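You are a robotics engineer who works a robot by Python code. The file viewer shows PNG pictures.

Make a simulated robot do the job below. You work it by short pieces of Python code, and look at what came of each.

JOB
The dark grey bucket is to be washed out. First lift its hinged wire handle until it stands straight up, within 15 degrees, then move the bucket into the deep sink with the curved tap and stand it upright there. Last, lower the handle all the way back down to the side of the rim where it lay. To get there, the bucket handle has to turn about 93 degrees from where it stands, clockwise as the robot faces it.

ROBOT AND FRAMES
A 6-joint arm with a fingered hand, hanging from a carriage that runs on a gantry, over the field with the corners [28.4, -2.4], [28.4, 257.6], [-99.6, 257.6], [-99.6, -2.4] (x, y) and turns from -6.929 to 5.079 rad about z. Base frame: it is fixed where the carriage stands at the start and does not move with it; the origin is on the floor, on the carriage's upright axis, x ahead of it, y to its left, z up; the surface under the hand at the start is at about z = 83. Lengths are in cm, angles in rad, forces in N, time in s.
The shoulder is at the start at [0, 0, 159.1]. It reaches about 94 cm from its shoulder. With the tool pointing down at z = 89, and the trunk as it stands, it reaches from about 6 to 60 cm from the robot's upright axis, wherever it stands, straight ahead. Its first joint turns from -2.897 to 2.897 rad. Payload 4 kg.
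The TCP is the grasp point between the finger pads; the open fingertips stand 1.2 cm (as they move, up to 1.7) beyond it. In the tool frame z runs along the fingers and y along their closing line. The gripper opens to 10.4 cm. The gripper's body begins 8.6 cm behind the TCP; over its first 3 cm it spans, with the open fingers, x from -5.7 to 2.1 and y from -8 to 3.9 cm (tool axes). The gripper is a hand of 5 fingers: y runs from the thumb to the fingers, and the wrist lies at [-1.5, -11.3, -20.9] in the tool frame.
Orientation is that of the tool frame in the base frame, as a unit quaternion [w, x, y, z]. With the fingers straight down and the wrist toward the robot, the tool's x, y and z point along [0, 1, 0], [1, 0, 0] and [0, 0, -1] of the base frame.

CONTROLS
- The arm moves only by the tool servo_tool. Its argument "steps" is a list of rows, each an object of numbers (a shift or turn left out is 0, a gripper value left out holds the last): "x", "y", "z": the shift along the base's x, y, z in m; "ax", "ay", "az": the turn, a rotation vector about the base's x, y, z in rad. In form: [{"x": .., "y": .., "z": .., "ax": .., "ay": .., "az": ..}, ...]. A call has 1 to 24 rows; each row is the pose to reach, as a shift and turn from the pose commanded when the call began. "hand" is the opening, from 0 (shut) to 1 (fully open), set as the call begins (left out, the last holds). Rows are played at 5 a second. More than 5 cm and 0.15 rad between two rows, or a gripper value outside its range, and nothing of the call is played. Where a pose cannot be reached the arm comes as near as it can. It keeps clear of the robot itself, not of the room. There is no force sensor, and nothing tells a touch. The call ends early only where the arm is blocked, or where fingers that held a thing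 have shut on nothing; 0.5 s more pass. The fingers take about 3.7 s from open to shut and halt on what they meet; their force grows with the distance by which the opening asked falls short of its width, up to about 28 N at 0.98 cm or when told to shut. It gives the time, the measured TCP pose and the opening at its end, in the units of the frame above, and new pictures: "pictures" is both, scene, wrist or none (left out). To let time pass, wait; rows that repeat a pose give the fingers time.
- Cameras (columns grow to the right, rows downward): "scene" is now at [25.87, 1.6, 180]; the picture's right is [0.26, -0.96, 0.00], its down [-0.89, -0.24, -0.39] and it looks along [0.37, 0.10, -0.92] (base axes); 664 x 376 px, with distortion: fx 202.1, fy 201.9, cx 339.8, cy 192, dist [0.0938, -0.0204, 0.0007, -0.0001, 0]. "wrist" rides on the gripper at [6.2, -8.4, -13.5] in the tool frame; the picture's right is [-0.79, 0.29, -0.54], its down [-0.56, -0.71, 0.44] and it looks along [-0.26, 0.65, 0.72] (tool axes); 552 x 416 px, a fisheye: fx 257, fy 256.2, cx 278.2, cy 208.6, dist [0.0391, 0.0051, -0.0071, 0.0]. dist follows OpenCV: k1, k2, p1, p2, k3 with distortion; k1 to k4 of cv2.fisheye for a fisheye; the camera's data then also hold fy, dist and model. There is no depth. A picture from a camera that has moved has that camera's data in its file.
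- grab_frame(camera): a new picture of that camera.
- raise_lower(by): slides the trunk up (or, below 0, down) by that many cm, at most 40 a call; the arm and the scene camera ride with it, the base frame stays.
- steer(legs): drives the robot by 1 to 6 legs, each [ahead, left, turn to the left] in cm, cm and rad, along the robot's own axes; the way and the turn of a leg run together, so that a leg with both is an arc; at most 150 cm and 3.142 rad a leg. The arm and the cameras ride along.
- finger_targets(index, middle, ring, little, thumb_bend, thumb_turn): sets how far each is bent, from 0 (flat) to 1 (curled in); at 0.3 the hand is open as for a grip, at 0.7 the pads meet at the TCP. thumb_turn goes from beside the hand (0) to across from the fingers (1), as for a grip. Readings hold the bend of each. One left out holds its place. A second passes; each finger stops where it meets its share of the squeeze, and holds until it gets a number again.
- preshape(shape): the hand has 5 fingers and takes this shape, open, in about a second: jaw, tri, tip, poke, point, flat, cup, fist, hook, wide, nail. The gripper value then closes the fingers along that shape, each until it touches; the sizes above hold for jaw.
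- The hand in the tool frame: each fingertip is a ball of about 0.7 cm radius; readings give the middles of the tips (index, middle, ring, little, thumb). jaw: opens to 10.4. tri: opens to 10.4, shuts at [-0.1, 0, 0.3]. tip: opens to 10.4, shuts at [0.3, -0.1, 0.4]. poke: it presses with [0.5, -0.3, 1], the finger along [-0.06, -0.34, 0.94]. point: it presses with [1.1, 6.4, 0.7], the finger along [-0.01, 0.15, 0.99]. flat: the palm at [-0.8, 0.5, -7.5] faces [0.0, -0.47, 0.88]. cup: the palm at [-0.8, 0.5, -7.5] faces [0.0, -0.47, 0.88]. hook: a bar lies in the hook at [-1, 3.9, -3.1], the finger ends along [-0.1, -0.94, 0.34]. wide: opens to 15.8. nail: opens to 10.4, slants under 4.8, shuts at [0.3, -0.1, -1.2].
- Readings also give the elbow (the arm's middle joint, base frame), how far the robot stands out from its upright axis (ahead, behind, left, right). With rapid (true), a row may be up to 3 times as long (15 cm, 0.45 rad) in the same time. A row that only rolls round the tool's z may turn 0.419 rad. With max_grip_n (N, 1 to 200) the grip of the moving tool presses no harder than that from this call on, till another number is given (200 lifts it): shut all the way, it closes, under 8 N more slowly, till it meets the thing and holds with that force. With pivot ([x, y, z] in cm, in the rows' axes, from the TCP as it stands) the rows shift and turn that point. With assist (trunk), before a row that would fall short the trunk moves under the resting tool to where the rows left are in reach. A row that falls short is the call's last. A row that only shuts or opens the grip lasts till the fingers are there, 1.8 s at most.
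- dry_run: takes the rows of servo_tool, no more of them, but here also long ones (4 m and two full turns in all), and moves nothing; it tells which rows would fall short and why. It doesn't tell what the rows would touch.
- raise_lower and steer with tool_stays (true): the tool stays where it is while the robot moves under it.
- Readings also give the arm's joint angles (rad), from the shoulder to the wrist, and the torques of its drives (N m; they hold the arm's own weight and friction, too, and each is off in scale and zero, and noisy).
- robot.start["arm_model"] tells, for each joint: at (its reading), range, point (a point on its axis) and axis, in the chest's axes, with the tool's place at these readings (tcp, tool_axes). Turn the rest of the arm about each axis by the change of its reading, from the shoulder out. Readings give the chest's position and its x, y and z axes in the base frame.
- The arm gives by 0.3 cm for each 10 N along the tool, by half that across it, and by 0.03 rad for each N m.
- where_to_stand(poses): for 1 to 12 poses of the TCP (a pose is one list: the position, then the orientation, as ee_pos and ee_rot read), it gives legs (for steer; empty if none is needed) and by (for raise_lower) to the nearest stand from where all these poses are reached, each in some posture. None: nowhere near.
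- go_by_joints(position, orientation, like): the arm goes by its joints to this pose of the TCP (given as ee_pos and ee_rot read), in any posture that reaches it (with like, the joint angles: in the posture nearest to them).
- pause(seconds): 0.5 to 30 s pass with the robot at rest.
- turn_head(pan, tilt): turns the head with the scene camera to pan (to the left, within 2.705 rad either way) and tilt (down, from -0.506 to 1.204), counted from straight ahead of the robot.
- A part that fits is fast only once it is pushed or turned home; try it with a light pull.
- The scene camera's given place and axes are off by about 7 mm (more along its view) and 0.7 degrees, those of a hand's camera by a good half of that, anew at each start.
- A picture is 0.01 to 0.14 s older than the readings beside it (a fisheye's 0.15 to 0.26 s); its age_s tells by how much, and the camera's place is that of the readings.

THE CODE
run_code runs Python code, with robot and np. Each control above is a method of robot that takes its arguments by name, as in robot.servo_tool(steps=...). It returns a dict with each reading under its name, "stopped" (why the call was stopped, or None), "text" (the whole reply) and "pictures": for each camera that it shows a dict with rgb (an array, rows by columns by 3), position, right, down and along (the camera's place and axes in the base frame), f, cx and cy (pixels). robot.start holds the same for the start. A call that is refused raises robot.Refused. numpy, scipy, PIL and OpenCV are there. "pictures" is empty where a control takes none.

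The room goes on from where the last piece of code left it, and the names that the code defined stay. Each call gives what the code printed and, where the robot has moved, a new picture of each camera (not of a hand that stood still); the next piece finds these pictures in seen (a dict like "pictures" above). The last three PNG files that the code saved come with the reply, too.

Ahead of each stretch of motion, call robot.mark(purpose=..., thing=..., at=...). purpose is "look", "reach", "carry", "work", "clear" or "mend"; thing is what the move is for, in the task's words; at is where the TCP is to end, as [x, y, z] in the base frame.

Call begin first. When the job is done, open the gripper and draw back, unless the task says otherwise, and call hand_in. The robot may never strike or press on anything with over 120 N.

Request:
begin()

```text
The code runs in /workdir/runs/start0.
clock: 0.0
ee_pos: [55.43, 0.64, 137.05]
ee_rot: [0.0, 0.708, 0.706, 0.0]
grip_width: 10.39
shape: jaw
bend: [0.3, 0.3, 0.3, 0.3, 0.3, 0.98]
fingertips: [[1.09, 5.84, 0.27], [-1.05, 5.84, 0.38], [-3.09, 5.86, 0.0], [-5.52, 5.43, -1.74], [0.02, -5.93, 0.26]]
joint angles: [0.016, 0.641, 0.0, 2.012, 0.019, -2.007, -0.03]
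joint torques: [0.22, 18.78, 1.5, 5.71, 0.09, 0.85, -0.14]
elbow: [25.46, -0.49, 131.26]
trunk travel left (down, up): [-54.1, 5.7]
robot x, y, heading: [-0.26, 0.17, 0.002]
stands out: [63.0, 9.4, 9.4, 9.4]
chest position: [-0.07, 0.06, 159.05]
chest axes: [[1.0, 0.0, 0.0], [0.0, 1.0, 0.0], [0.0, 0.0, 1.0]]
head pan, tilt: [0.265, 1.176]
at 0 s; pictures: scene, wrist
```

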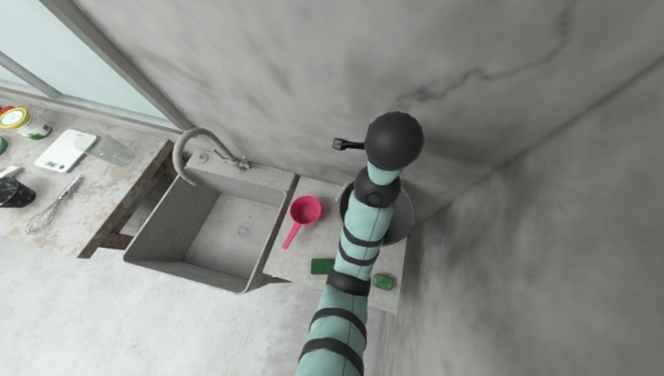

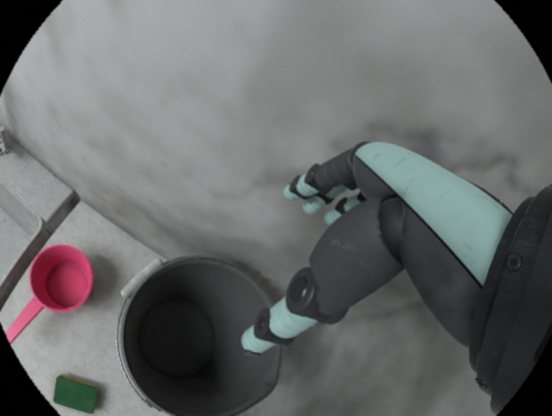

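```python
import cv2, json
from PIL import Image
s=robot.start
for k,v in s.items():
    if k not in('pictures',): print(k, v)
for c,p in s['pictures'].items():
    print(c,{k:v for k,v in p.items() if k!='rgb'})
def save(p,name,scale=2,crop=None):
    im=p['rgb']
    if crop: im=im[crop[1]:crop[3],crop[0]:crop[2]]
    im=cv2.resize(im,None,fx=scale,fy=scale,interpolation=cv2.INTER_CUBIC)
    Image.fromarray(im).save(name)
S0=s['pictures']['scene'];W0=s['pictures']['wrist']
save(S0,'s.png',4,(100,100,460,330));save(W0,'w.png',5,(80,220,320,416))
```

```text
stopped None
text clock: 0.0
ee_pos: [55.43, 0.64, 137.05]
ee_rot: [0.0, 0.708, 0.706, 0.0]
grip_width: 10.39
shape: jaw
bend: [0.3, 0.3, 0.3, 0.3, 0.3, 0.98]
fingertips: [[1.09, 5.84, 0.27], [-1.05, 5.84, 0.38], [-3.09, 5.86, 0.0], [-5.52, 5.43, -1.74], [0.02, -5.93, 0.26]]
joint angles: [0.016, 0.641, 0.0, 2.012, 0.019, -2.007, -0.03]
joint torques: [0.22, 18.78, 1.5, 5.71, 0.09, 0.85, -0.14]
elbow: [25.46, -0.49, 131.26]
trunk travel left (down, up): [-54.1, 5.7]
robot x, y, heading: [-0.26, 0.17, 0.002]
stands out: [63.0, 9.4, 9.4, 9.4]
chest position: [-0.07, 0.06, 159.05]
chest axes: [[1.0, 0.0, 0.0], [0.0, 1.0, 0.0], [0.0, 0.0, 1.0]]
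head pan, tilt: [0.265, 1.176]
clock 0.0
ee_pos [55.43, 0.64, 137.05]
ee_rot [0.0, 0.708, 0.706, 0.0]
grip_width 10.39
shape jaw
bend [0.3, 0.3, 0.3, 0.3, 0.3, 0.98]
fingertips [[1.09, 5.84, 0.27], [-1.05, 5.84, 0.38], [-3.09, 5.86, 0.0], [-5.52, 5.43, -1.74], [0.02, -5.93, 0.26]]
joint angles [0.016, 0.641, 0.0, 2.012, 0.019, -2.007, -0.03]
joint torques [0.22, 18.78, 1.5, 5.71, 0.09, 0.85, -0.14]
elbow [25.46, -0.49, 131.26]
trunk travel left (down, up) [-54.1, 5.7]
robot x, y, heading [-0.26, 0.17, 0.002]
stands out [63.0, 9.4, 9.4, 9.4]
chest position [-0.07, 0.06, 159.05]
chest axes [[1.0, 0.0, 0.0], [0.0, 1.0, 0.0], [0.0, 0.0, 1.0]]
head pan, tilt [0.265, 1.176]
arm_model {'at': [0.01606, 0.64088, 0.0, 2.01149, 0.01972, -2.00661, -0.03019], 'range': [[-2.86234, 2.86234], [-1.15192, 2.16421], [0.0, 0.0], [0.03491, 2.56563], [-1.46608, 1.46608], [-2.00713, 2.00713], [-3.00197, 3.00197]], 'point': [[0.0, 0.0, 10.28], [0.0, 0.0, 0.0], [6.74, -0.11, -9.04], [25.48, -0.41, -27.89], [40.35, -0.64, -7.94], [44.02, -0.86, -1.04], [48.23, -0.87, -6.63]], 'axis': [[0.0, 0.0, -1.0], [-0.016, -0.9999, 0.0], [0.0, 0.0, 0.0], [-0.016, -0.9999, 0.0], [0.8826, -0.0141, -0.4699], [-0.0253, -0.9995, -0.0174], [0.6019, -0.0013, -0.7985]], 'slides': [False, False, False, False, False, False, False], 'tcp': [55.37, 0.61, -21.96], 'tool_axes': [[0.0011, 1.0, -0.0007], [1.0, -0.0011, 0.0002], [0.0002, -0.0007, -1.0]]}
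scene {'position': array([ 25.87,   1.6 , 180.  ]), 'right': array([ 0.2629, -0.9648,  0.    ]), 'down': array([-0.8905, -0.2426, -0.385 ]), 'along': array([ 0.3714,  0.1012, -0.9229]), 'f': 202.1, 'cx': 339.8, 'cy': 192.0, 'fy': 201.9, 'dist': array([ 0.0938, -0.0204,  0.0007, -0.0001,  0.    ]), 'model': 'radial', 'age_s': 0.094}
wrist {'position': array([ 46.93,   6.84, 150.66]), 'right': array([ 0.2878, -0.7887,  0.5434]), 'down': array([-0.7072, -0.5576, -0.4346]), 'along': array([ 0.6457, -0.2592, -0.7182]), 'f': 257.0, 'cx': 278.2, 'cy': 208.6, 'fy': 256.2, 'dist': array([ 0.0391,  0.0051, -0.0071,  0.    ]), 'model': 'fisheye', 'age_s': 0.256}
at 0 s; pictures: s.png, w.png
```

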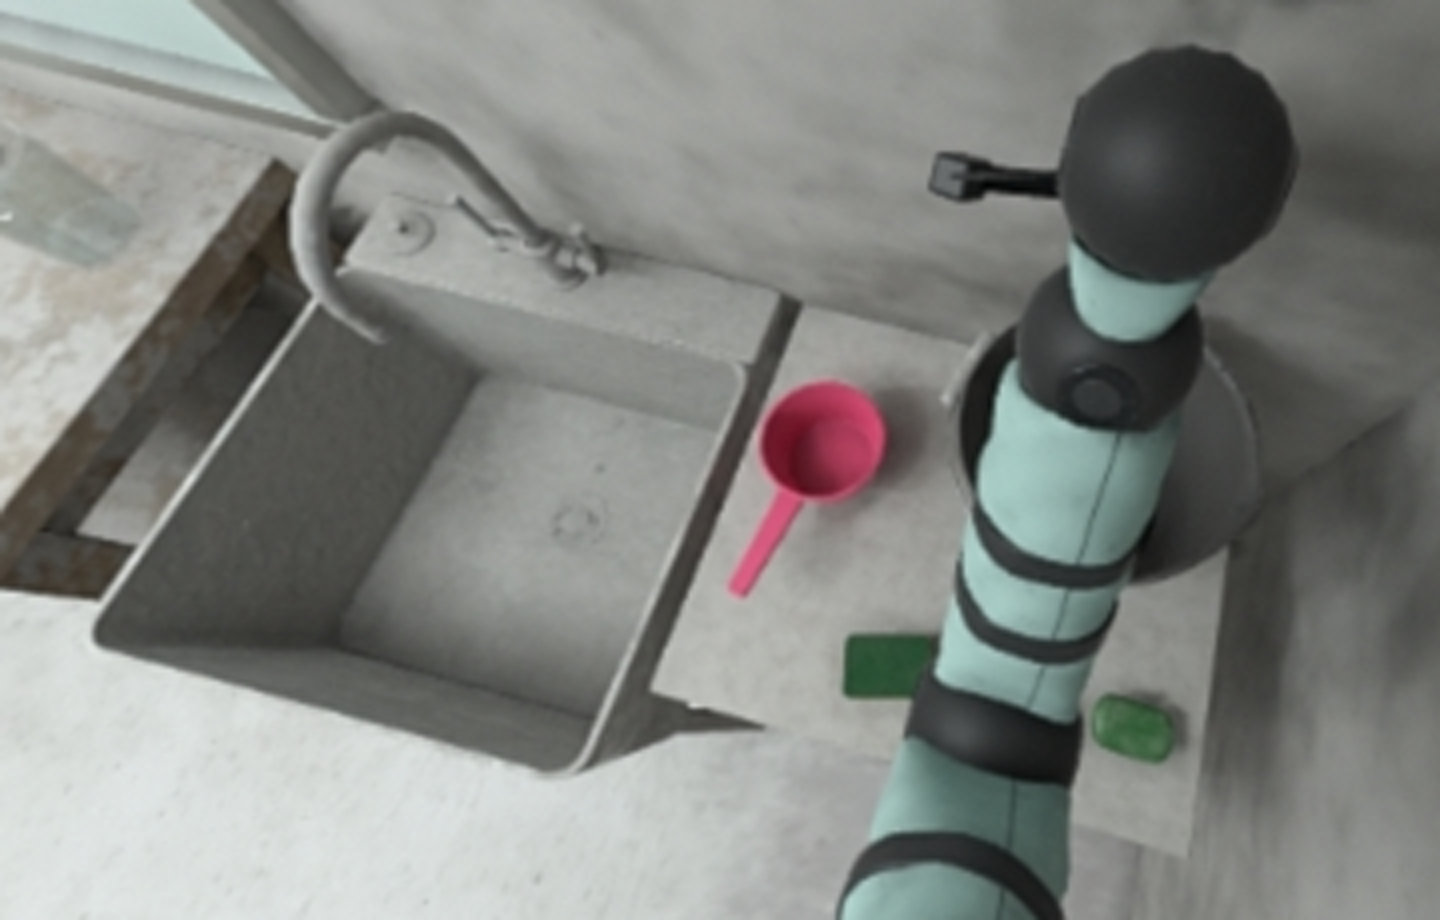

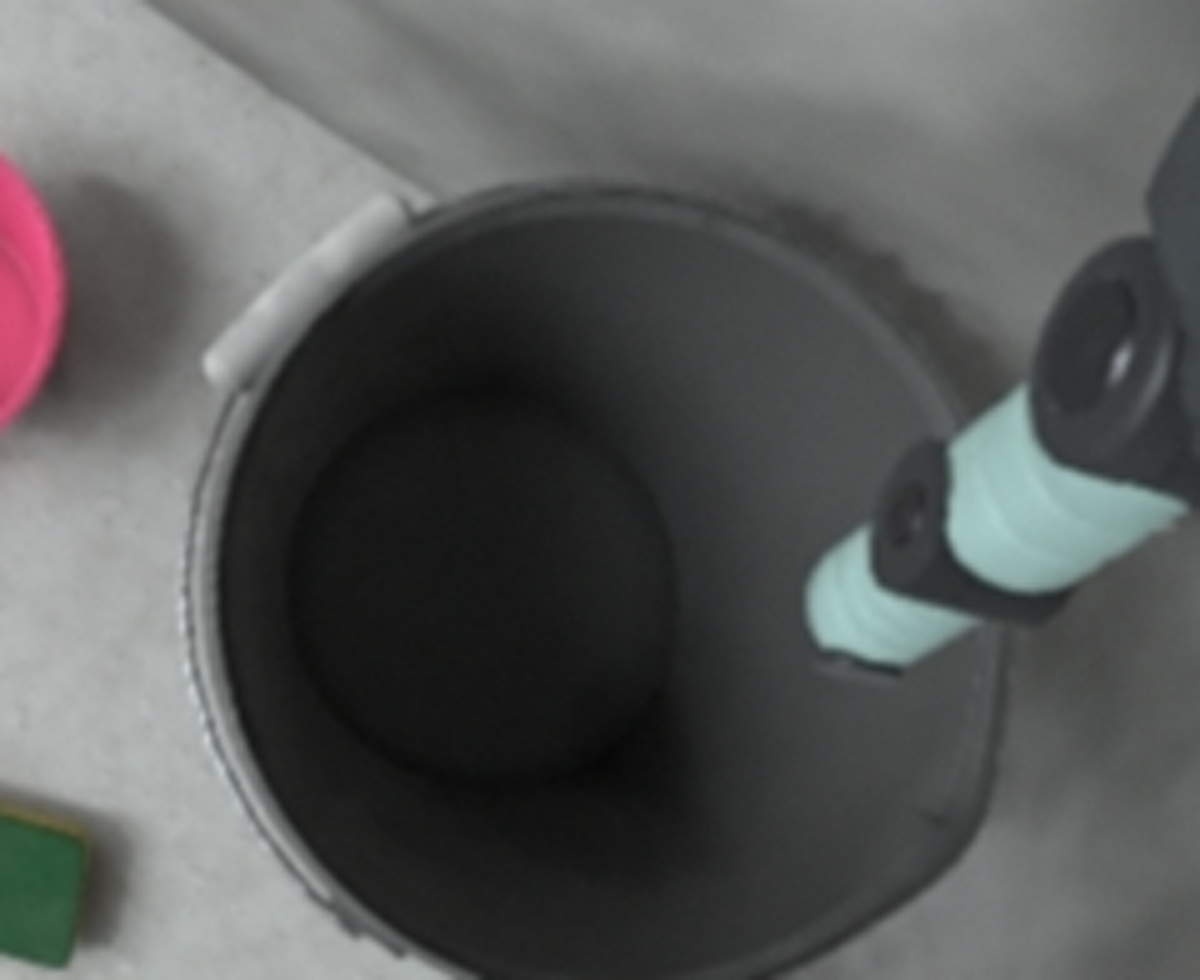

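```python
from scipy.spatial.transform import Rotation as Rot
from scipy.optimize import least_squares
np.set_printoptions(precision=2,suppress=True)
def Kof(p): return np.array([[p['f'],0,p['cx']],[0,p.get('fy',p['f']),p['cy']],[0,0,1.]])
def Rof(p): return np.array([p['right'],p['down'],p['along']]).T
def ray(p,uv):
    uv=np.array(uv,float).reshape(-1,1,2)
    if p['model']=='fisheye': n=cv2.fisheye.undistortPoints(uv,Kof(p),np.array(p['dist'],float))
    else: n=cv2.undistortPointsIter(uv,Kof(p),np.array(p['dist'],float),None,None,(3,100,1e-9))
    n=n.reshape(-1,2); d=np.c_[n,np.ones(len(n))]@Rof(p).T
    return (d/np.linalg.norm(d,axis=1,keepdims=True)).squeeze()
def proj(p,X):
    X=np.array(X,float).reshape(-1,3); c=(X-p['position'])@Rof(p)
    if p['model']=='fisheye':
        r=np.hypot(c[:,0],c[:,1]);th=np.arctan2(r,c[:,2]);k=p['dist']
        td=th*(1+k[0]*th**2+k[1]*th**4+k[2]*th**6+k[3]*th**8)
        uv=np.c_[p['f']*td*c[:,0]/r+p['cx'],p['fy']*td*c[:,1]/r+p['cy']]
    else:
        uv=cv2.projectPoints(c.reshape(-1,1,3),np.zeros(3),np.zeros(3),Kof(p),np.array(p['dist'],float))[0].reshape(-1,2)
    return uv.squeeze()
def onz(p,uv,z):
    d=ray(p,uv).reshape(-1,3);o=p['position'];return (o+d*((z-o[2])/d[:,2])[:,None]).squeeze()
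def tri(*obs):
    A=np.zeros((3,3));b=np.zeros(3)
    for p,uv in obs:
        d=ray(p,uv);M=np.eye(3)-np.outer(d,d);A+=M;b+=M@p['position']
    X=np.linalg.solve(A,b)
    return X,[np.round(proj(p,X)-uv,1) for p,uv in obs]
def c2(u,v,sc,x0,y0): return ((u+.5)/sc-.5+x0,(v+.5)/sc-.5+y0)
s_=lambda u,v:c2(u,v,4,100,100); w_=lambda u,v:c2(u,v,5,80,220)
print('grip near end',tri((S0,s_(948,402)),(W0,w_(222,376))))
print('grip far end',tri((S0,s_(990,336)),(W0,w_(402,205))))
print('scoop rim c',tri((S0,s_(823,440)),(W0,(61.5,278))))
print('scoop handle',tri((S0,s_(737,594)),(W0,(8,338))))
print('sponge',tri((S0,s_(846,636)),(W0,(56,377))))
print('sponge',tri((S0,s_(846,696)),(W0,(53,402))))
print('table corner',tri((S0,s_(803,304)),(W0,(81,201))))
print('sink corner',tri((S0,s_(780,293)),(W0,(74,191))))
save(W0,'w.png',5,(0,110,200,416))
save(S0,'s.png',8,(310,150,430,300))
```

```text
grip near end (array([ 53.11,   9.96, 103.13]), [array([0.9, 0. ]), array([-2.1, -0.7])])
grip far end (array([ 62.63,   7.8 , 100.83]), [array([ 1.2, -0.3]), array([-2.8, -0.2])])
scoop rim c (array([50.25, 25.24, 86.31]), [array([0.5, 0.2]), array([-0.8, -0.8])])
scoop handle (array([30.96, 28.82, 85.45]), [array([0.3, 0.2]), array([-0.6, -0.6])])
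sponge (array([29.95, 15.63, 83.92]), [array([0.9, 0.2]), array([-1.6, -0.8])])
sponge (array([24.17, 13.76, 83.96]), [array([0.6, 0.1]), array([-1.2, -0.6])])
table corner (array([72.23, 38.04, 74.64]), [array([-0., -0.]), array([-0. ,  0.1])])
sink corner (array([73.49, 42.26, 73.93]), [array([-0.2, -0.3]), array([0.1, 0.6])])
at 0 s; pictures: w.png, s.png
```

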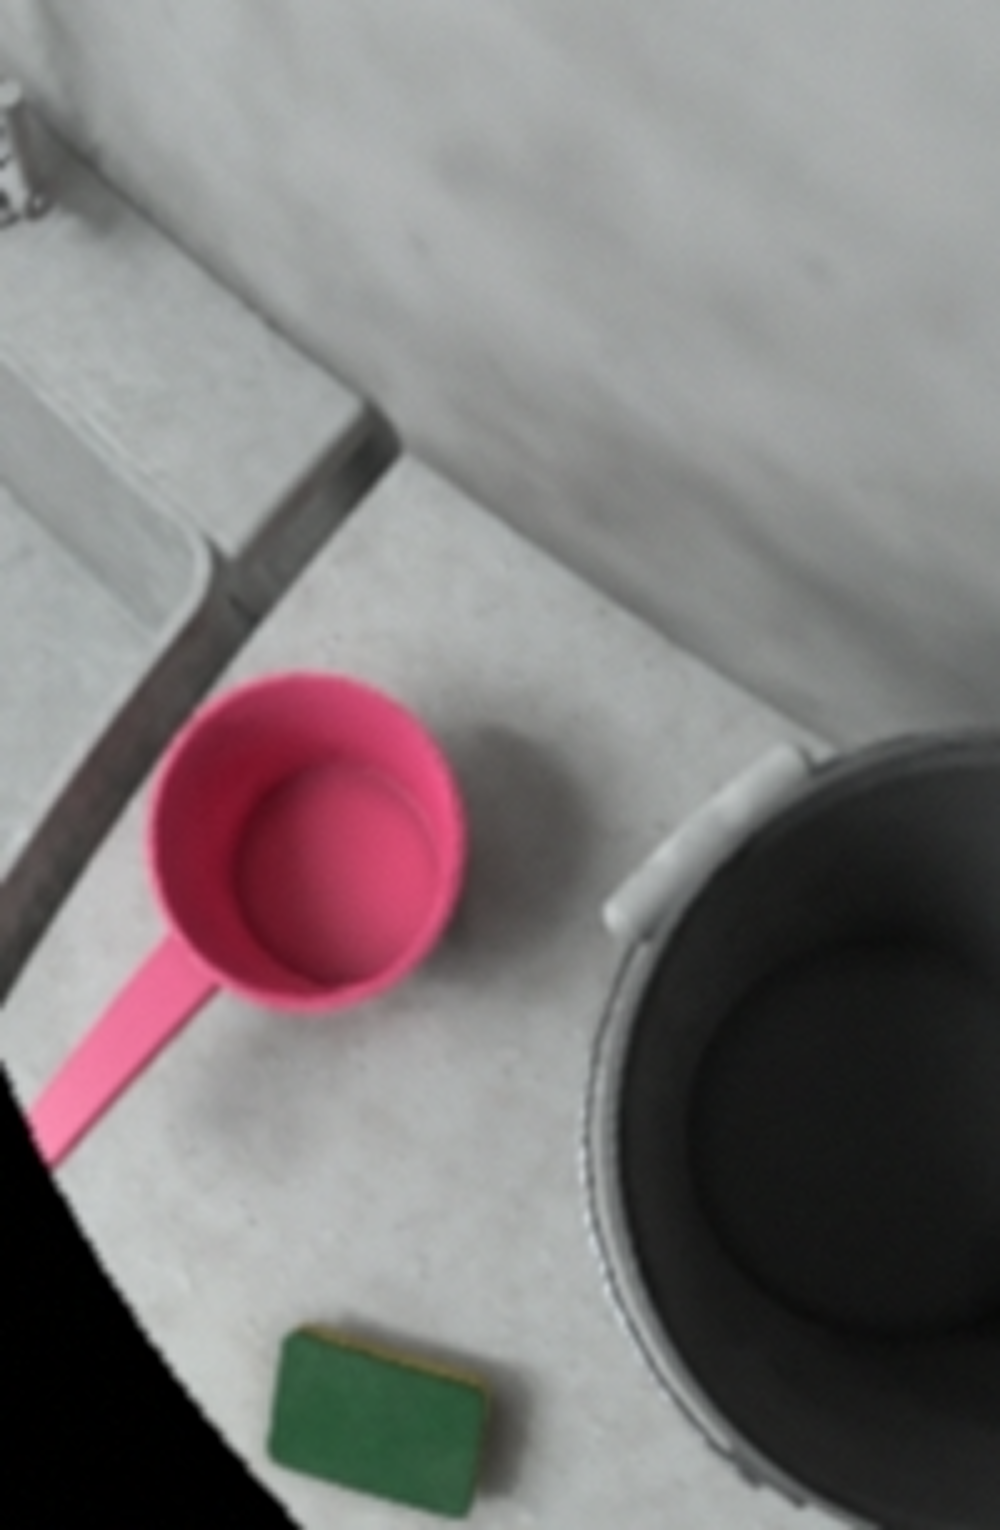

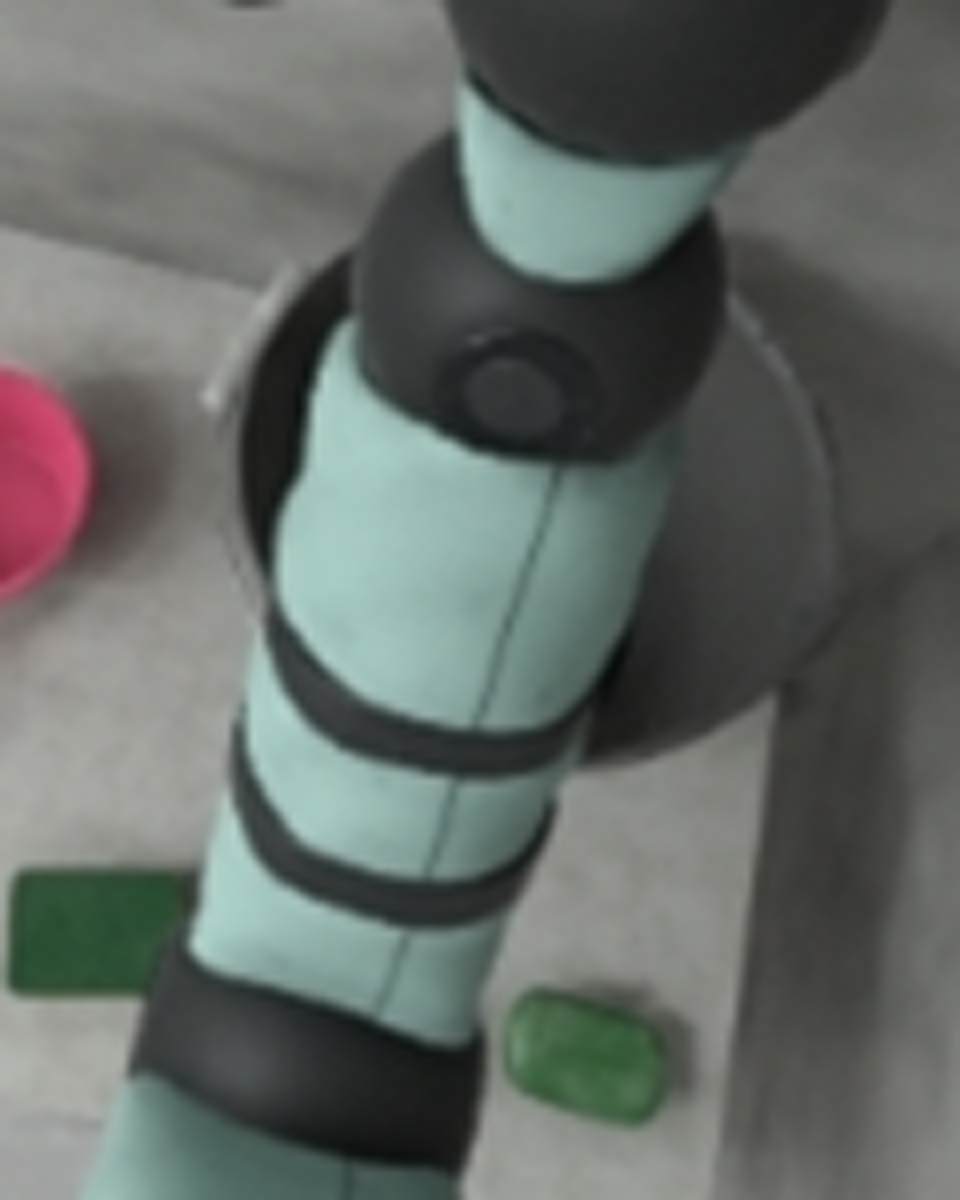

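```python
for z in (80,83):
    print(z,'table corners',onz(S0,[s_(803,304),s_(650,692),s_(1186,857),s_(1228,545)],z))
    print('sink',onz(S0,[s_(780,293),s_(385,195),s_(745,370),s_(335,272),s_(95,640),s_(575,775)],z))
    print('wrist table corner',onz(W0,(80.5,200.5),z))
rimw=[w_(*q) for q in [(590,205),(760,235),(900,345),(1000,700),(800,950),(420,945),(260,790),(205,570),(260,385),(400,255)]]
for z in (100,105,110):
    P=onz(W0,rimw,z)
    f=least_squares(lambda q:np.hypot(P[:,0]-q[0],P[:,1]-q[1])-q[2],[54,-5,14]);print(z,f.x,f.fun)
    P=onz(S0,[c2(*q,8,310,150) for q in [(320,265),(240,420),(262,590),(590,768),(720,725),(835,500),(745,305)]],z)
    f=least_squares(lambda q:np.hypot(P[:,0]-q[0],P[:,1]-q[1])-q[2],[54,-5,14]);print(z,f.x,f.fun)
def quat(R):
    q=Rot.from_matrix(R).as_quat();return [q[3],q[0],q[1],q[2]]
def Rq(q): return Rot.from_quat([q[1],q[2],q[3],q[0]]).as_matrix()
def Rtool(yaw,tilt):
    # tilt: degrees of tool z from straight down toward the bucket's middle
    R0=np.array([[-1,0,0],[0,1,0],[0,0,-1.]]).T
    return Rot.from_euler('z',yaw,degrees=True).as_matrix()@Rot.from_euler('x',-tilt,degrees=True).as_matrix()@R0
print(Rtool(0,90))
print(robot.where_to_stand(poses=[[58,16,106]+quat(Rtool(-13,80)),[57,9,105]+quat(Rtool(-13,80)),[54,-5,120]+quat(Rtool(-13,10)),[54,-5,135]+quat(Rtool(-13,10))]))
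```

```text
80 table corners [[ 69.86  36.17  80.  ]
 [ 19.03  35.92  80.  ]
 [ 19.2  -24.53  80.  ]
 [ 52.37 -24.8   80.  ]]
sink [[70.63 39.79 80.  ]
 [70.56 97.77 80.  ]
 [58.5  40.25 80.  ]
 [57.75 97.58 80.  ]
 [ 9.97 96.02 80.  ]
 [ 9.67 40.12 80.  ]]
wrist table corner [70.48 36.08 80.  ]
83 table corners [[ 68.54  35.13  83.  ]
 [ 19.23  34.89  83.  ]
 [ 19.4  -23.74  83.  ]
 [ 51.57 -24.    83.  ]]
sink [[69.29 38.64 83.  ]
 [69.22 94.89 83.  ]
 [57.52 39.09 83.  ]
 [56.79 94.7  83.  ]
 [10.45 93.19 83.  ]
 [10.15 38.97 83.  ]]
wrist table corner [69.48 34.83 83.  ]
100 [54.18 -8.27 16.42] [-0.32 -0.01 -0.06  0.51 -0.36 -0.24  0.07  0.26  0.25 -0.11]
100 [55.17 -5.8  15.34] [ 0.26 -0.19 -0.01 -0.06  0.11  0.08 -0.2 ]
105 [53.46 -6.78 14.8 ] [-0.29 -0.01 -0.05  0.46 -0.33 -0.21  0.07  0.23  0.23 -0.1 ]
105 [53.34 -5.34 14.38] [ 0.24 -0.18 -0.01 -0.06  0.1   0.08 -0.18]
110 [52.75 -5.29 13.18] [-0.26 -0.01 -0.05  0.41 -0.29 -0.19  0.06  0.21  0.2  -0.09]
110 [51.51 -4.88 13.42] [ 0.22 -0.17 -0.01 -0.05  0.1   0.07 -0.17]
[[-1.  0.  0.]
 [ 0.  0. -1.]
 [ 0. -1. -0.]]
{'stopped': None, 'text': 'legs: None\nby: None', 'legs': None, 'by': None, 'pictures': {}}
at 0 s; pictures: scene, wrist
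```

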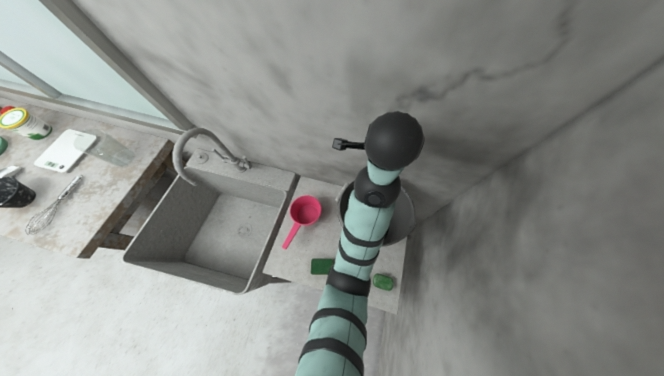

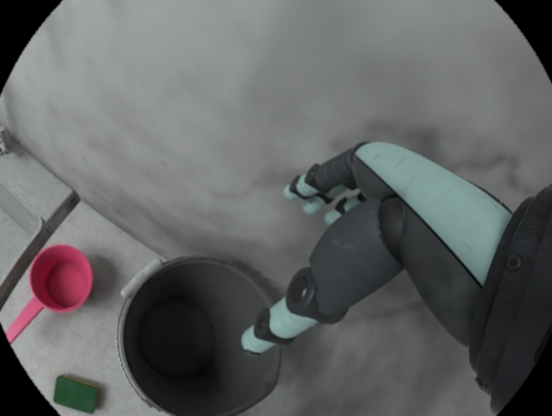

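```python
AM=robot.start['arm_model']
q0=np.array(AM['at']);PT=np.array(AM['point']);AX=np.array(AM['axis']);RNG=np.array(AM['range'])
IDX=[0,1,3,4,5,6]
def fk(q,chest=np.zeros(3),head=0.,pts=False):
    R=Rot.from_euler('z',head).as_matrix();t=np.array(chest,float);P=[]
    for i in IDX:
        P.append(R@PT[i]+t)
        Ri=Rot.from_rotvec(AX[i]/np.linalg.norm(AX[i])*(q[i]-q0[i])).as_matrix()
        t=t+R@(PT[i]-Ri@PT[i]);R=R@Ri
    p=R@np.array(AM['tcp'])+t;Rt=R@np.array(AM['tool_axes']).T
    return (p,Rt,np.array(P)) if pts else (p,Rt)
def ik(p,R,chest,head=0.,qi=None,lim=True):
    qi=q0.copy() if qi is None else np.array(qi,float)
    def f(x):
        q=qi.copy();q[IDX]=x;pp,RR=fk(q,chest,head)
        return np.r_[pp-p,30*Rot.from_matrix(RR@R.T).as_rotvec()]
    lo,hi=RNG[IDX,0],RNG[IDX,1]
    r=least_squares(f,np.clip(qi[IDX],lo+1e-3,hi-1e-3),bounds=(lo,hi) if lim else (-np.inf,np.inf))
    q=qi.copy();q[IDX]=r.x;return q,np.linalg.norm(r.fun)
for ch in ([0,0,159],[0,25,159],[0,40,159],[10,25,159],[0,25,140],[-10,25,140],[20,40,164]):
    print(ch);q=np.array([0,.3,0,1.2,0,-1,0.])
    for p,t in (([58,16,106],80),([57,9,105],80),([57,9,105],60),([56,5,116],50),([54,-5,120],37),([54,-5,120],10),([54,-5,135],37)):
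        q,e=ik(np.array(p,float),Rtool(-13,t),ch,0,q,lim=False);print('  ',p,t,q,round(e,2))
```

```text
[0, 0, 159]
   [58, 16, 106] 80 [-0.36  0.87  0.    0.62 -1.22 -2.09  0.21] 14.25
   [57, 9, 105] 80 [-0.27  0.82  0.    0.64 -1.35 -2.13  0.26] 12.56
   [57, 9, 105] 60 [-0.18  0.78  0.    0.81 -1.09 -1.86 -0.09] 8.42
   [56, 5, 116] 50 [-0.14  0.81  0.    0.96 -0.66 -1.92 -0.57] 0.0
   [54, -5, 120] 37 [ 0.03  0.66  0.    1.41 -0.   -2.06 -1.38] 0.0
   [54, -5, 120] 10 [ 0.12  0.69  0.    1.35  0.89 -2.19 -2.25] 0.0
   [54, -5, 135] 37 [ 0.03  0.87  0.    1.51 -0.   -2.38 -1.38] 0.0
[0, 25, 159]
   [58, 16, 106] 80 [ 0.    0.81  0.    0.63 -1.66 -2.22  0.3 ] 11.1
   [57, 9, 105] 80 [ 0.11  0.8   0.    0.61 -1.81 -2.25  0.35] 11.28
   [57, 9, 105] 60 [ 0.23  0.74  0.    0.91 -1.39 -1.88 -0.22] 8.6
   [56, 5, 116] 50 [ 0.31  0.88  0.    0.84 -1.06 -1.83 -0.61] 0.27
   [54, -5, 120] 37 [ 0.57  1.16  0.    0.41 -1.4  -1.57 -0.52] 0.0
   [54, -5, 120] 10 [ 0.72  1.41  0.   -0.21 -1.13 -1.12 -1.01] 2.38
   [54, -5, 135] 37 [ 0.57  1.56  0.    0.01 -1.62 -1.57 -0.3 ] 0.0
[0, 40, 159]
   [58, 16, 106] 80 [ 0.23  0.83  0.    0.59 -1.95 -2.29  0.35] 12.47
   [57, 9, 105] 80 [ 0.34  0.83  0.    0.54 -2.11 -2.34  0.41] 13.78
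   [57, 9, 105] 60 [ 0.48  0.74  0.    0.98 -1.27 -1.81 -0.61] 11.94
   [56, 5, 116] 50 [ 0.55  0.9   0.    0.86 -0.88 -1.75 -1.03] 4.2
   [54, -5, 120] 37 [ 0.64  1.25  0.    0.21 -0.01 -1.44 -1.98] 1.12
   [54, -5, 120] 10 [ 0.85  1.4   0.   -0.14 -0.94 -1.15 -1.29] 8.75
   [54, -5, 135] 37 [ 0.64  1.55  0.    0.04 -0.   -1.59 -1.98] 0.0
[10, 25, 159]
   [58, 16, 106] 80 [-0.01  0.73  0.    0.6  -1.67 -2.27  0.4 ] 4.06
   [57, 9, 105] 80 [ 0.12  0.72  0.    0.58 -1.83 -2.31  0.45] 4.33
   [57, 9, 105] 60 [ 0.24  0.66  0.    0.86 -1.72 -1.96  0.14] 1.91
   [56, 5, 116] 50 [ 0.31  0.48  0.    1.55 -0.49 -2.06 -1.21] 0.0
   [54, -5, 120] 37 [ 0.53  0.59  0.    1.54 -0.   -2.12 -1.87] 0.0
   [54, -5, 120] 10 [ 0.63  0.73  0.    1.25  0.68 -2.3  -2.55] 0.0
   [54, -5, 135] 37 [ 0.53  0.82  0.    1.63 -0.   -2.45 -1.87] 0.0
[0, 25, 140]
   [58, 16, 106] 80 [-0.02  1.07  0.    0.53 -1.34 -2.3  -0.01] 2.3
   [57, 9, 105] 80 [ 0.1   1.04  0.    0.55 -1.46 -2.3  -0.01] 2.07
   [57, 9, 105] 60 [ 0.2   1.18  0.    0.38 -1.56 -1.97  0.02] 0.0
   [56, 5, 116] 50 [ 0.32  1.54  0.   -0.01 -1.83 -1.8   0.17] 0.0
   [54, -5, 120] 37 [ 0.57  1.67  0.   -0.09 -1.55 -1.57 -0.37] 0.0
   [54, -5, 120] 10 [ 0.73  1.76  0.   -0.39 -1.43 -1.16 -0.67] 3.77
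   [54, -5, 135] 37 [ 0.5   2.1   0.   -0.53 -0.41 -1.57 -1.43] 0.0
[-10, 25, 140]
   [58, 16, 106] 80 [-0.    1.11  0.    0.57 -1.38 -2.23 -0.08] 10.59
   [57, 9, 105] 80 [ 0.1   1.09  0.    0.59 -1.48 -2.24 -0.07] 10.31
   [57, 9, 105] 60 [ 0.18  1.09  0.    0.7  -1.07 -1.93 -0.52] 7.0
   [56, 5, 116] 50 [ 0.25  1.32  0.    0.52 -0.72 -1.88 -0.91] 2.15
   [54, -5, 120] 37 [ 0.39  1.52  0.    0.21 -0.   -1.72 -1.73] 0.93
   [54, -5, 120] 10 [ 0.43  1.41  0.    0.49  0.93 -2.1  -2.64] 5.82
   [54, -5, 135] 37 [ 0.39  1.73  0.    0.21 -0.01 -1.89 -1.73] 2.74
[20, 40, 164]
   [58, 16, 106] 80 [ 0.3   0.62  0.    0.49 -2.11 -2.46  0.64] 2.45
   [57, 9, 105] 80 [ 0.45  0.63  0.    0.44 -2.26 -2.53  0.63] 4.12
   [57, 9, 105] 60 [ 0.54  0.7   0.    0.49 -2.51 -2.22  0.68] 2.88
   [56, 5, 116] 50 [ 0.65  1.11  0.   -0.13 -2.82 -2.28  0.89] 0.0
   [54, -5, 120] 37 [ 0.98  1.01  0.    0.56 -2.04 -1.57 -0.29] 0.0
   [54, -5, 120] 10 [ 1.11  1.37  0.   -0.31 -1.05 -1.24 -1.48] 1.33
   [54, -5, 135] 37 [ 0.92  1.43  0.    0.14 -2.69 -1.57  0.43] 0.0
at 0 s; pictures: none, as the robot has not moved
```

```python
def marg(q): return np.min(np.minimum(q-RNG[:,0],RNG[:,1]-q)[IDX])
res=[]
poses=(([58,16,106],75),([57,9,105],75),([56,5,116],55),([54,-5,120],35),([54,-5,128],35))
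for x in (10,20,28):
  for y in (0,12,24,36):
    for z in (150,159,164):
        q=np.array([0,.3,0,1.2,0,-1,0.]);E=[];M=[]
        for p,t in poses:
            q,e=ik(np.array(p,float),Rtool(-13,t),[x,y,z],0,q);E.append(e);M.append(marg(q))
        print(x,y,z,np.array(E),np.array(M))
```

```text
10 0 150 [ 3.86  4.05  7.92 14.11 16.92] [0. 0. 0. 0. 0.]
10 0 159 [ 6.75  5.79  5.88 11.88 13.79] [0. 0. 0. 0. 0.]
10 0 164 [ 9.42  8.25  3.74 10.64 12.43] [0. 0. 0. 0. 0.]
10 12 150 [ 5.08  6.74  9.49 12.31 15.07] [0. 0. 0. 0. 0.]
10 12 159 [ 5.86  6.31  7.23 10.28 12.01] [0. 0. 0. 0. 0.]
10 12 164 [7.91 8.07 1.12 2.18 7.79] [0. 0. 0. 0. 0.]
10 24 150 [ 7.43  7.92  9.16  8.18 10.79] [0. 0. 0. 0. 0.]
10 24 159 [6.75 7.3  2.47 3.63 8.86] [0. 0. 0. 0. 0.]
10 24 164 [8.41 9.35 0.   0.19 5.63] [0.   0.   0.03 0.   0.  ]
10 36 150 [7.43 6.45 4.61 4.47 7.34] [0. 0. 0. 0. 0.]
10 36 159 [7.67 8.78 0.   0.   3.97] [0.   0.   0.04 0.02 0.  ]
10 36 164 [ 9.99 11.67  0.52  0.    1.99] [0.   0.   0.   0.02 0.  ]
20 0 150 [ 2.9   6.26 15.63 22.5  25.79] [0. 0. 0. 0. 0.]
20 0 159 [ 1.81  3.67 12.6  19.15 22.1 ] [0. 0. 0. 0. 0.]
20 0 164 [ 3.71  3.56 10.52 17.75 20.17] [0. 0. 0. 0. 0.]
20 12 150 [ 8.3  11.18 17.17 20.33 23.51] [0. 0. 0. 0. 0.]
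20 12 159 [ 5.62  7.57  7.24  8.13 13.6 ] [0. 0. 0. 0. 0.]
20 12 164 [ 4.58  5.98  3.88  4.64 10.2 ] [0. 0. 0. 0. 0.]
20 24 150 [12.11  9.98 10.56 13.09 18.23] [0. 0. 0. 0. 0.]
20 24 159 [ 7.96  7.15  4.84  7.04 12.43] [0. 0. 0. 0. 0.]
20 24 164 [6.62 7.15 1.63 3.56 9.09] [0. 0. 0. 0. 0.]
20 36 150 [ 8.96  6.71  7.45  9.83 14.54] [0. 0. 0. 0. 0.]
20 36 159 [6.7  6.47 1.81 4.01 9.21] [0. 0. 0. 0. 0.]
20 36 164 [7.38 8.65 0.   0.6  6.  ] [0.   0.   0.05 0.   0.  ]
28 0 150 [ 7.23 10.15 21.49 28.92 32.64] [0. 0. 0. 0. 0.]
28 0 159 [ 2.82  6.14 17.5  24.93 28.46] [0. 0. 0. 0. 0.]
28 0 164 [ 0.26  3.43  6.3   4.78 10.21] [0. 0. 0. 0. 0.]
28 12 150 [15.41 13.28 13.   14.52 20.08] [0. 0. 0. 0. 0.]
28 12 159 [ 9.72  9.05  7.42  8.5  13.86] [0. 0. 0. 0. 0.]
28 12 164 [ 5.84  6.89  4.28  5.12 10.52] [0. 0. 0. 0. 0.]
28 24 150 [12.27  9.55 10.42 14.27 19.5 ] [0. 0. 0. 0. 0.]
28 24 159 [ 8.74  7.18  4.91  8.26 13.61] [0. 0. 0. 0. 0.]
28 24 164 [ 7.18  6.85  1.86  4.85 10.28] [0. 0. 0. 0. 0.]
28 36 150 [ 8.41  5.86  7.9  12.18 17.17] [0. 0. 0. 0. 0.]
28 36 159 [ 6.41  5.6   2.34  6.26 11.54] [0. 0. 0. 0. 0.]
28 36 164 [6.73 7.62 0.   2.82 8.27] [0.   0.   0.03 0.   0.  ]
at 0 s; pictures: none, as the robot has not moved
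```

```python
def ik2(p,R,ch,head=0.,q=None):
    p=np.array(p,float);best=None
    a=-(np.arctan2(p[1]-ch[1],p[0]-ch[0])-head)
    for qi in ([q] if q is not None else [])+[np.array([a,.4,0,1.2,0,-1.4,0.])]:
        r=ik(p,R,ch,head,qi)
        if best is None or r[1]<best[1]: best=r
        if r[1]<.01: break
    return best
poses=(([58,16,107],75),([57,9,105],75),([56,5,116],60),([54,-5,120],40),([54,-5,132],45))
for x in (15,28):
  for y in (35,45,55,65):
    for z in (159,164.5):
        q=None;E=[];M=[];Q=[]
        for p,t in poses:
            q,e=ik2(p,Rtool(-13,t),[x,y,z],0,q);E.append(e);M.append(marg(q));Q.append(q)
        print(x,y,z,np.array(E),np.array(M),Q[1],Q[-1])
```

```text
15 35 159 [6.82 7.22 1.79 1.63 8.5 ] [0. 0. 0. 0. 0.] [ 0.44  0.46  0.    1.26 -1.47 -2.01 -0.36] [ 0.73  0.73  0.    1.48 -0.26 -2.01 -1.84]
15 35 164.5 [7.98 9.96 0.   0.   5.2 ] [0.   0.   0.04 0.08 0.  ] [ 0.43  0.45  0.    1.22 -1.47 -2.01 -0.32] [ 0.72  0.65  0.    1.5  -0.27 -2.01 -1.83]
15 45 159 [7.02 9.17 0.   0.   2.95] [0.   0.   0.06 0.12 0.  ] [ 0.6   0.53  0.    1.25 -1.47 -2.01 -0.53] [ 0.84  0.96  0.    1.14 -0.27 -2.01 -1.94]
15 45 164.5 [ 9.76 12.72  2.67  0.    0.12] [0.   0.   0.   0.27 0.  ] [ 0.59  0.5   0.    1.22 -1.47 -2.01 -0.5 ] [ 0.84  0.85  0.    1.23 -0.27 -2.01 -1.94]
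15 55 159 [ 9.23 12.8   4.07  0.78  0.07] [0.   0.   0.   0.14 0.  ] [ 0.73  0.61  0.    1.2  -1.47 -1.99 -0.67] [ 0.83  1.49  0.    0.03  0.75 -1.4  -2.92]
15 55 164.5 [12.75 16.48  7.31  1.85  0.  ] [0.   0.   0.   0.17 0.1 ] [ 0.75  0.57  0.    1.2  -1.47 -1.95 -0.68] [ 0.84  1.37  0.    0.13  0.66 -1.38 -2.84]
15 65 159 [13.23 17.38  9.46  7.16  5.23] [0.   0.   0.31 0.18 0.09] [ 0.88  0.7   0.    1.16 -1.47 -1.89 -0.84] [ 0.98  1.45  0.    0.13  0.28 -1.37 -2.62]
15 65 164.5 [16.78  5.35  2.15  8.26  5.51] [0.   0.13 0.1  0.18 0.13] [ 0.64  0.87  0.    0.17  0.62 -0.56 -2.5 ] [ 0.98  1.36  0.    0.16  0.25 -1.31 -2.59]
28 35 159 [ 6.75  5.63  2.67  5.3  11.92] [0. 0. 0. 0. 0.] [ 0.6   0.12  0.    1.73 -1.47 -2.01 -0.55] [ 0.93  0.35  0.    2.02 -0.21 -2.01 -2.11]
28 35 164.5 [6.64 7.74 0.   1.54 8.44] [0.   0.   0.01 0.   0.  ] [ 0.57  0.15  0.    1.59 -1.47 -2.01 -0.48] [ 0.92  0.32  0.    1.96 -0.22 -2.01 -2.08]
28 45 159 [5.15 6.38 0.   1.74 8.12] [0.   0.   0.01 0.   0.  ] [ 0.76  0.27  0.    1.6  -1.47 -2.01 -0.7 ] [ 1.03  0.66  0.    1.6  -0.21 -2.01 -2.19]
28 45 164.5 [7.22 9.82 0.   0.   4.83] [0.   0.   0.11 0.07 0.  ] [ 0.74  0.28  0.    1.51 -1.47 -2.01 -0.65] [ 1.02  0.6   0.    1.59 -0.22 -2.01 -2.18]
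28 55 159 [6.   9.29 0.   0.   1.81] [0.   0.   0.14 0.16 0.  ] [ 0.9   0.42  0.    1.46 -1.47 -1.98 -0.83] [ 1.1   0.95  0.    1.17 -0.21 -2.01 -2.26]
28 55 164.5 [ 9.46 13.02  2.43  0.    0.  ] [0.   0.   0.   0.4  0.04] [ 0.91  0.4   0.    1.41 -1.47 -1.94 -0.83] [ 1.11  0.86  0.    1.21 -0.23 -1.97 -2.24]
28 65 159 [ 9.27 13.28  4.37  2.39  0.66] [0.   0.   0.07 0.17 0.  ] [ 1.05  0.56  0.    1.34 -1.47 -1.87 -0.99] [ 1.1   1.49  0.    0.03  0.47 -1.39 -2.91]
28 65 164.5 [12.93  0.    1.84  3.5   0.74] [0.   0.3  0.   0.18 0.05] [ 0.76  0.64  0.    0.53  0.73 -0.65 -2.71] [ 1.11  1.39  0.    0.09  0.37 -1.34 -2.82]
at 0 s; pictures: none, as the robot has not moved
```

```python
def ikall(p,R,ch,head=0.):
    p=np.array(p,float);out=[]
    a=-(np.arctan2(p[1]-ch[1],p[0]-ch[0])-head)
    for sd in ([a,.4,0,1.2,0,-1.9,-1.],[a,.3,0,1.,0.5,-.6,-2.],[a,.3,0,1.,1.,-1.2,-2.8],[a,.3,0,1.,1.,-1.2,2.8],[a,.3,0,1.,-.5,-1.,0]):
        q,e=ik(p,R,ch,head,np.array(sd))
        if e<.02 and not any(np.abs(q-o).max()<.05 for o in out): out.append(q)
    return out
for ch in ([28,25,164],[28,40,164],[28,55,164],[20,45,164],[10,30,164]):
    print(ch)
    for p,t in poses+(([57,9,105],60),([57,9,105],50),([58,13,110],55)):
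        print('  ',p,t,ikall(p,Rtool(-13,t),ch))
```

```text
[28, 25, 164]
   [58, 16, 107] 75 []
   [57, 9, 105] 75 []
   [56, 5, 116] 60 []
   [54, -5, 120] 40 []
   [54, -5, 132] 45 []
   [57, 9, 105] 60 []
   [57, 9, 105] 50 [array([ 0.45,  0.02,  0.  ,  1.71, -1.13, -1.82, -0.68])]
   [58, 13, 110] 55 [array([ 0.23,  0.  ,  0.  ,  1.86, -0.85, -1.99, -0.77])]
[28, 40, 164]
   [58, 16, 107] 75 []
   [57, 9, 105] 75 [array([ 0.19,  0.21,  0.  ,  1.24,  1.46, -0.9 , -2.95])]
   [56, 5, 116] 60 [array([ 0.8 ,  0.21,  0.  ,  1.78, -1.06, -1.96, -1.15])]
   [54, -5, 120] 40 []
   [54, -5, 132] 45 []
   [57, 9, 105] 60 []
   [57, 9, 105] 50 []
   [58, 13, 110] 55 [array([ 0.65,  0.15,  0.  ,  1.69, -1.13, -1.89, -0.91])]
[28, 55, 164]
   [58, 16, 107] 75 []
   [57, 9, 105] 75 [array([ 0.56,  0.38,  0.  ,  1.  ,  1.03, -0.83, -2.87])]
   [56, 5, 116] 60 []
   [54, -5, 120] 40 [array([ 1.13,  0.83,  0.  ,  0.92, -0.23, -1.71, -2.24]), array([ 0.99,  1.  ,  0.  ,  0.59,  1.03, -1.53,  2.92]), array([ 1.2 ,  0.95,  0.  ,  0.69, -0.92, -1.61, -1.63])]
   [54, -5, 132] 45 [array([ 1.1 ,  0.86,  0.  ,  1.21, -0.23, -1.98, -2.25])]
   [57, 9, 105] 60 [array([ 0.66,  0.42,  0.  ,  1.08,  0.99, -1.13, -2.98])]
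   [57, 9, 105] 50 [array([ 0.74,  0.47,  0.  ,  1.06,  0.92, -1.32, -2.99])]
   [58, 13, 110] 55 []
[20, 45, 164]
   [58, 16, 107] 75 [array([ 0.11,  0.46,  0.  ,  0.92,  1.44, -0.91, -2.83])]
   [57, 9, 105] 75 [array([ 0.28,  0.48,  0.  ,  0.82,  1.2 , -0.85, -2.72])]
   [56, 5, 116] 60 []
   [54, -5, 120] 40 [array([ 0.92,  0.68,  0.  ,  1.2 , -0.15, -1.85, -2.12])]
   [54, -5, 132] 45 []
   [57, 9, 105] 60 [array([ 0.38,  0.47,  0.  ,  0.99,  1.17, -1.14, -2.87])]
   [57, 9, 105] 50 [array([ 0.46,  0.48,  0.  ,  1.03,  1.12, -1.32, -2.91])]
   [58, 13, 110] 55 []
[10, 30, 164]
   [58, 16, 107] 75 []
   [57, 9, 105] 75 []
   [56, 5, 116] 60 [array([ 0.4 ,  0.62,  0.  ,  1.13, -1.34, -1.98, -0.44])]
   [54, -5, 120] 40 [array([ 0.6 ,  0.6 ,  0.  ,  1.35, -0.14, -1.93, -1.82])]
   [54, -5, 132] 45 []
   [57, 9, 105] 60 [array([ 0.04,  0.65,  0.  ,  0.65,  1.14, -1.13, -2.47])]
   [57, 9, 105] 50 [array([ 0.12,  0.6 ,  0.  ,  0.83,  1.09, -1.32, -2.53])]
   [58, 13, 110] 55 []
at 0 s; pictures: none, as the robot has not moved
```

```python
def grab(cam,n=4):
    ps=[robot.grab_frame(camera=cam)['pictures'][cam] for i in range(n)]
    p=dict(ps[-1]);p['rgb']=np.mean([x['rgb'].astype(float) for x in ps],0).round().astype(np.uint8);return p
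def save(p,name,scale=2,crop=None,gam=1.,pts=None,grid=None):
    im=p['rgb'];x0=y0=0
    if crop: im=im[crop[1]:crop[3],crop[0]:crop[2]];x0,y0=crop[:2]
    im=(255*(im/255.)**gam).astype(np.uint8)
    im=cv2.resize(im,None,fx=scale,fy=scale,interpolation=cv2.INTER_CUBIC)
    if pts is not None:
        for u,v in np.array(pts).reshape(-1,2):
            if np.isfinite(u) and abs(u)<5000 and abs(v)<5000: cv2.circle(im,(int(round((u-x0+.5)*scale-.5)),int(round((v-y0+.5)*scale-.5))),2,(255,0,0),-1)
    Image.fromarray(im).save(name)
W0=grab('wrist');S0=grab('scene')
save(W0,'w.png',12,(110,245,220,330),.7)
save(W0,'w2.png',8,(110,300,290,416),.6)
```

```text
at 0 s; pictures: w.png, w2.png
```

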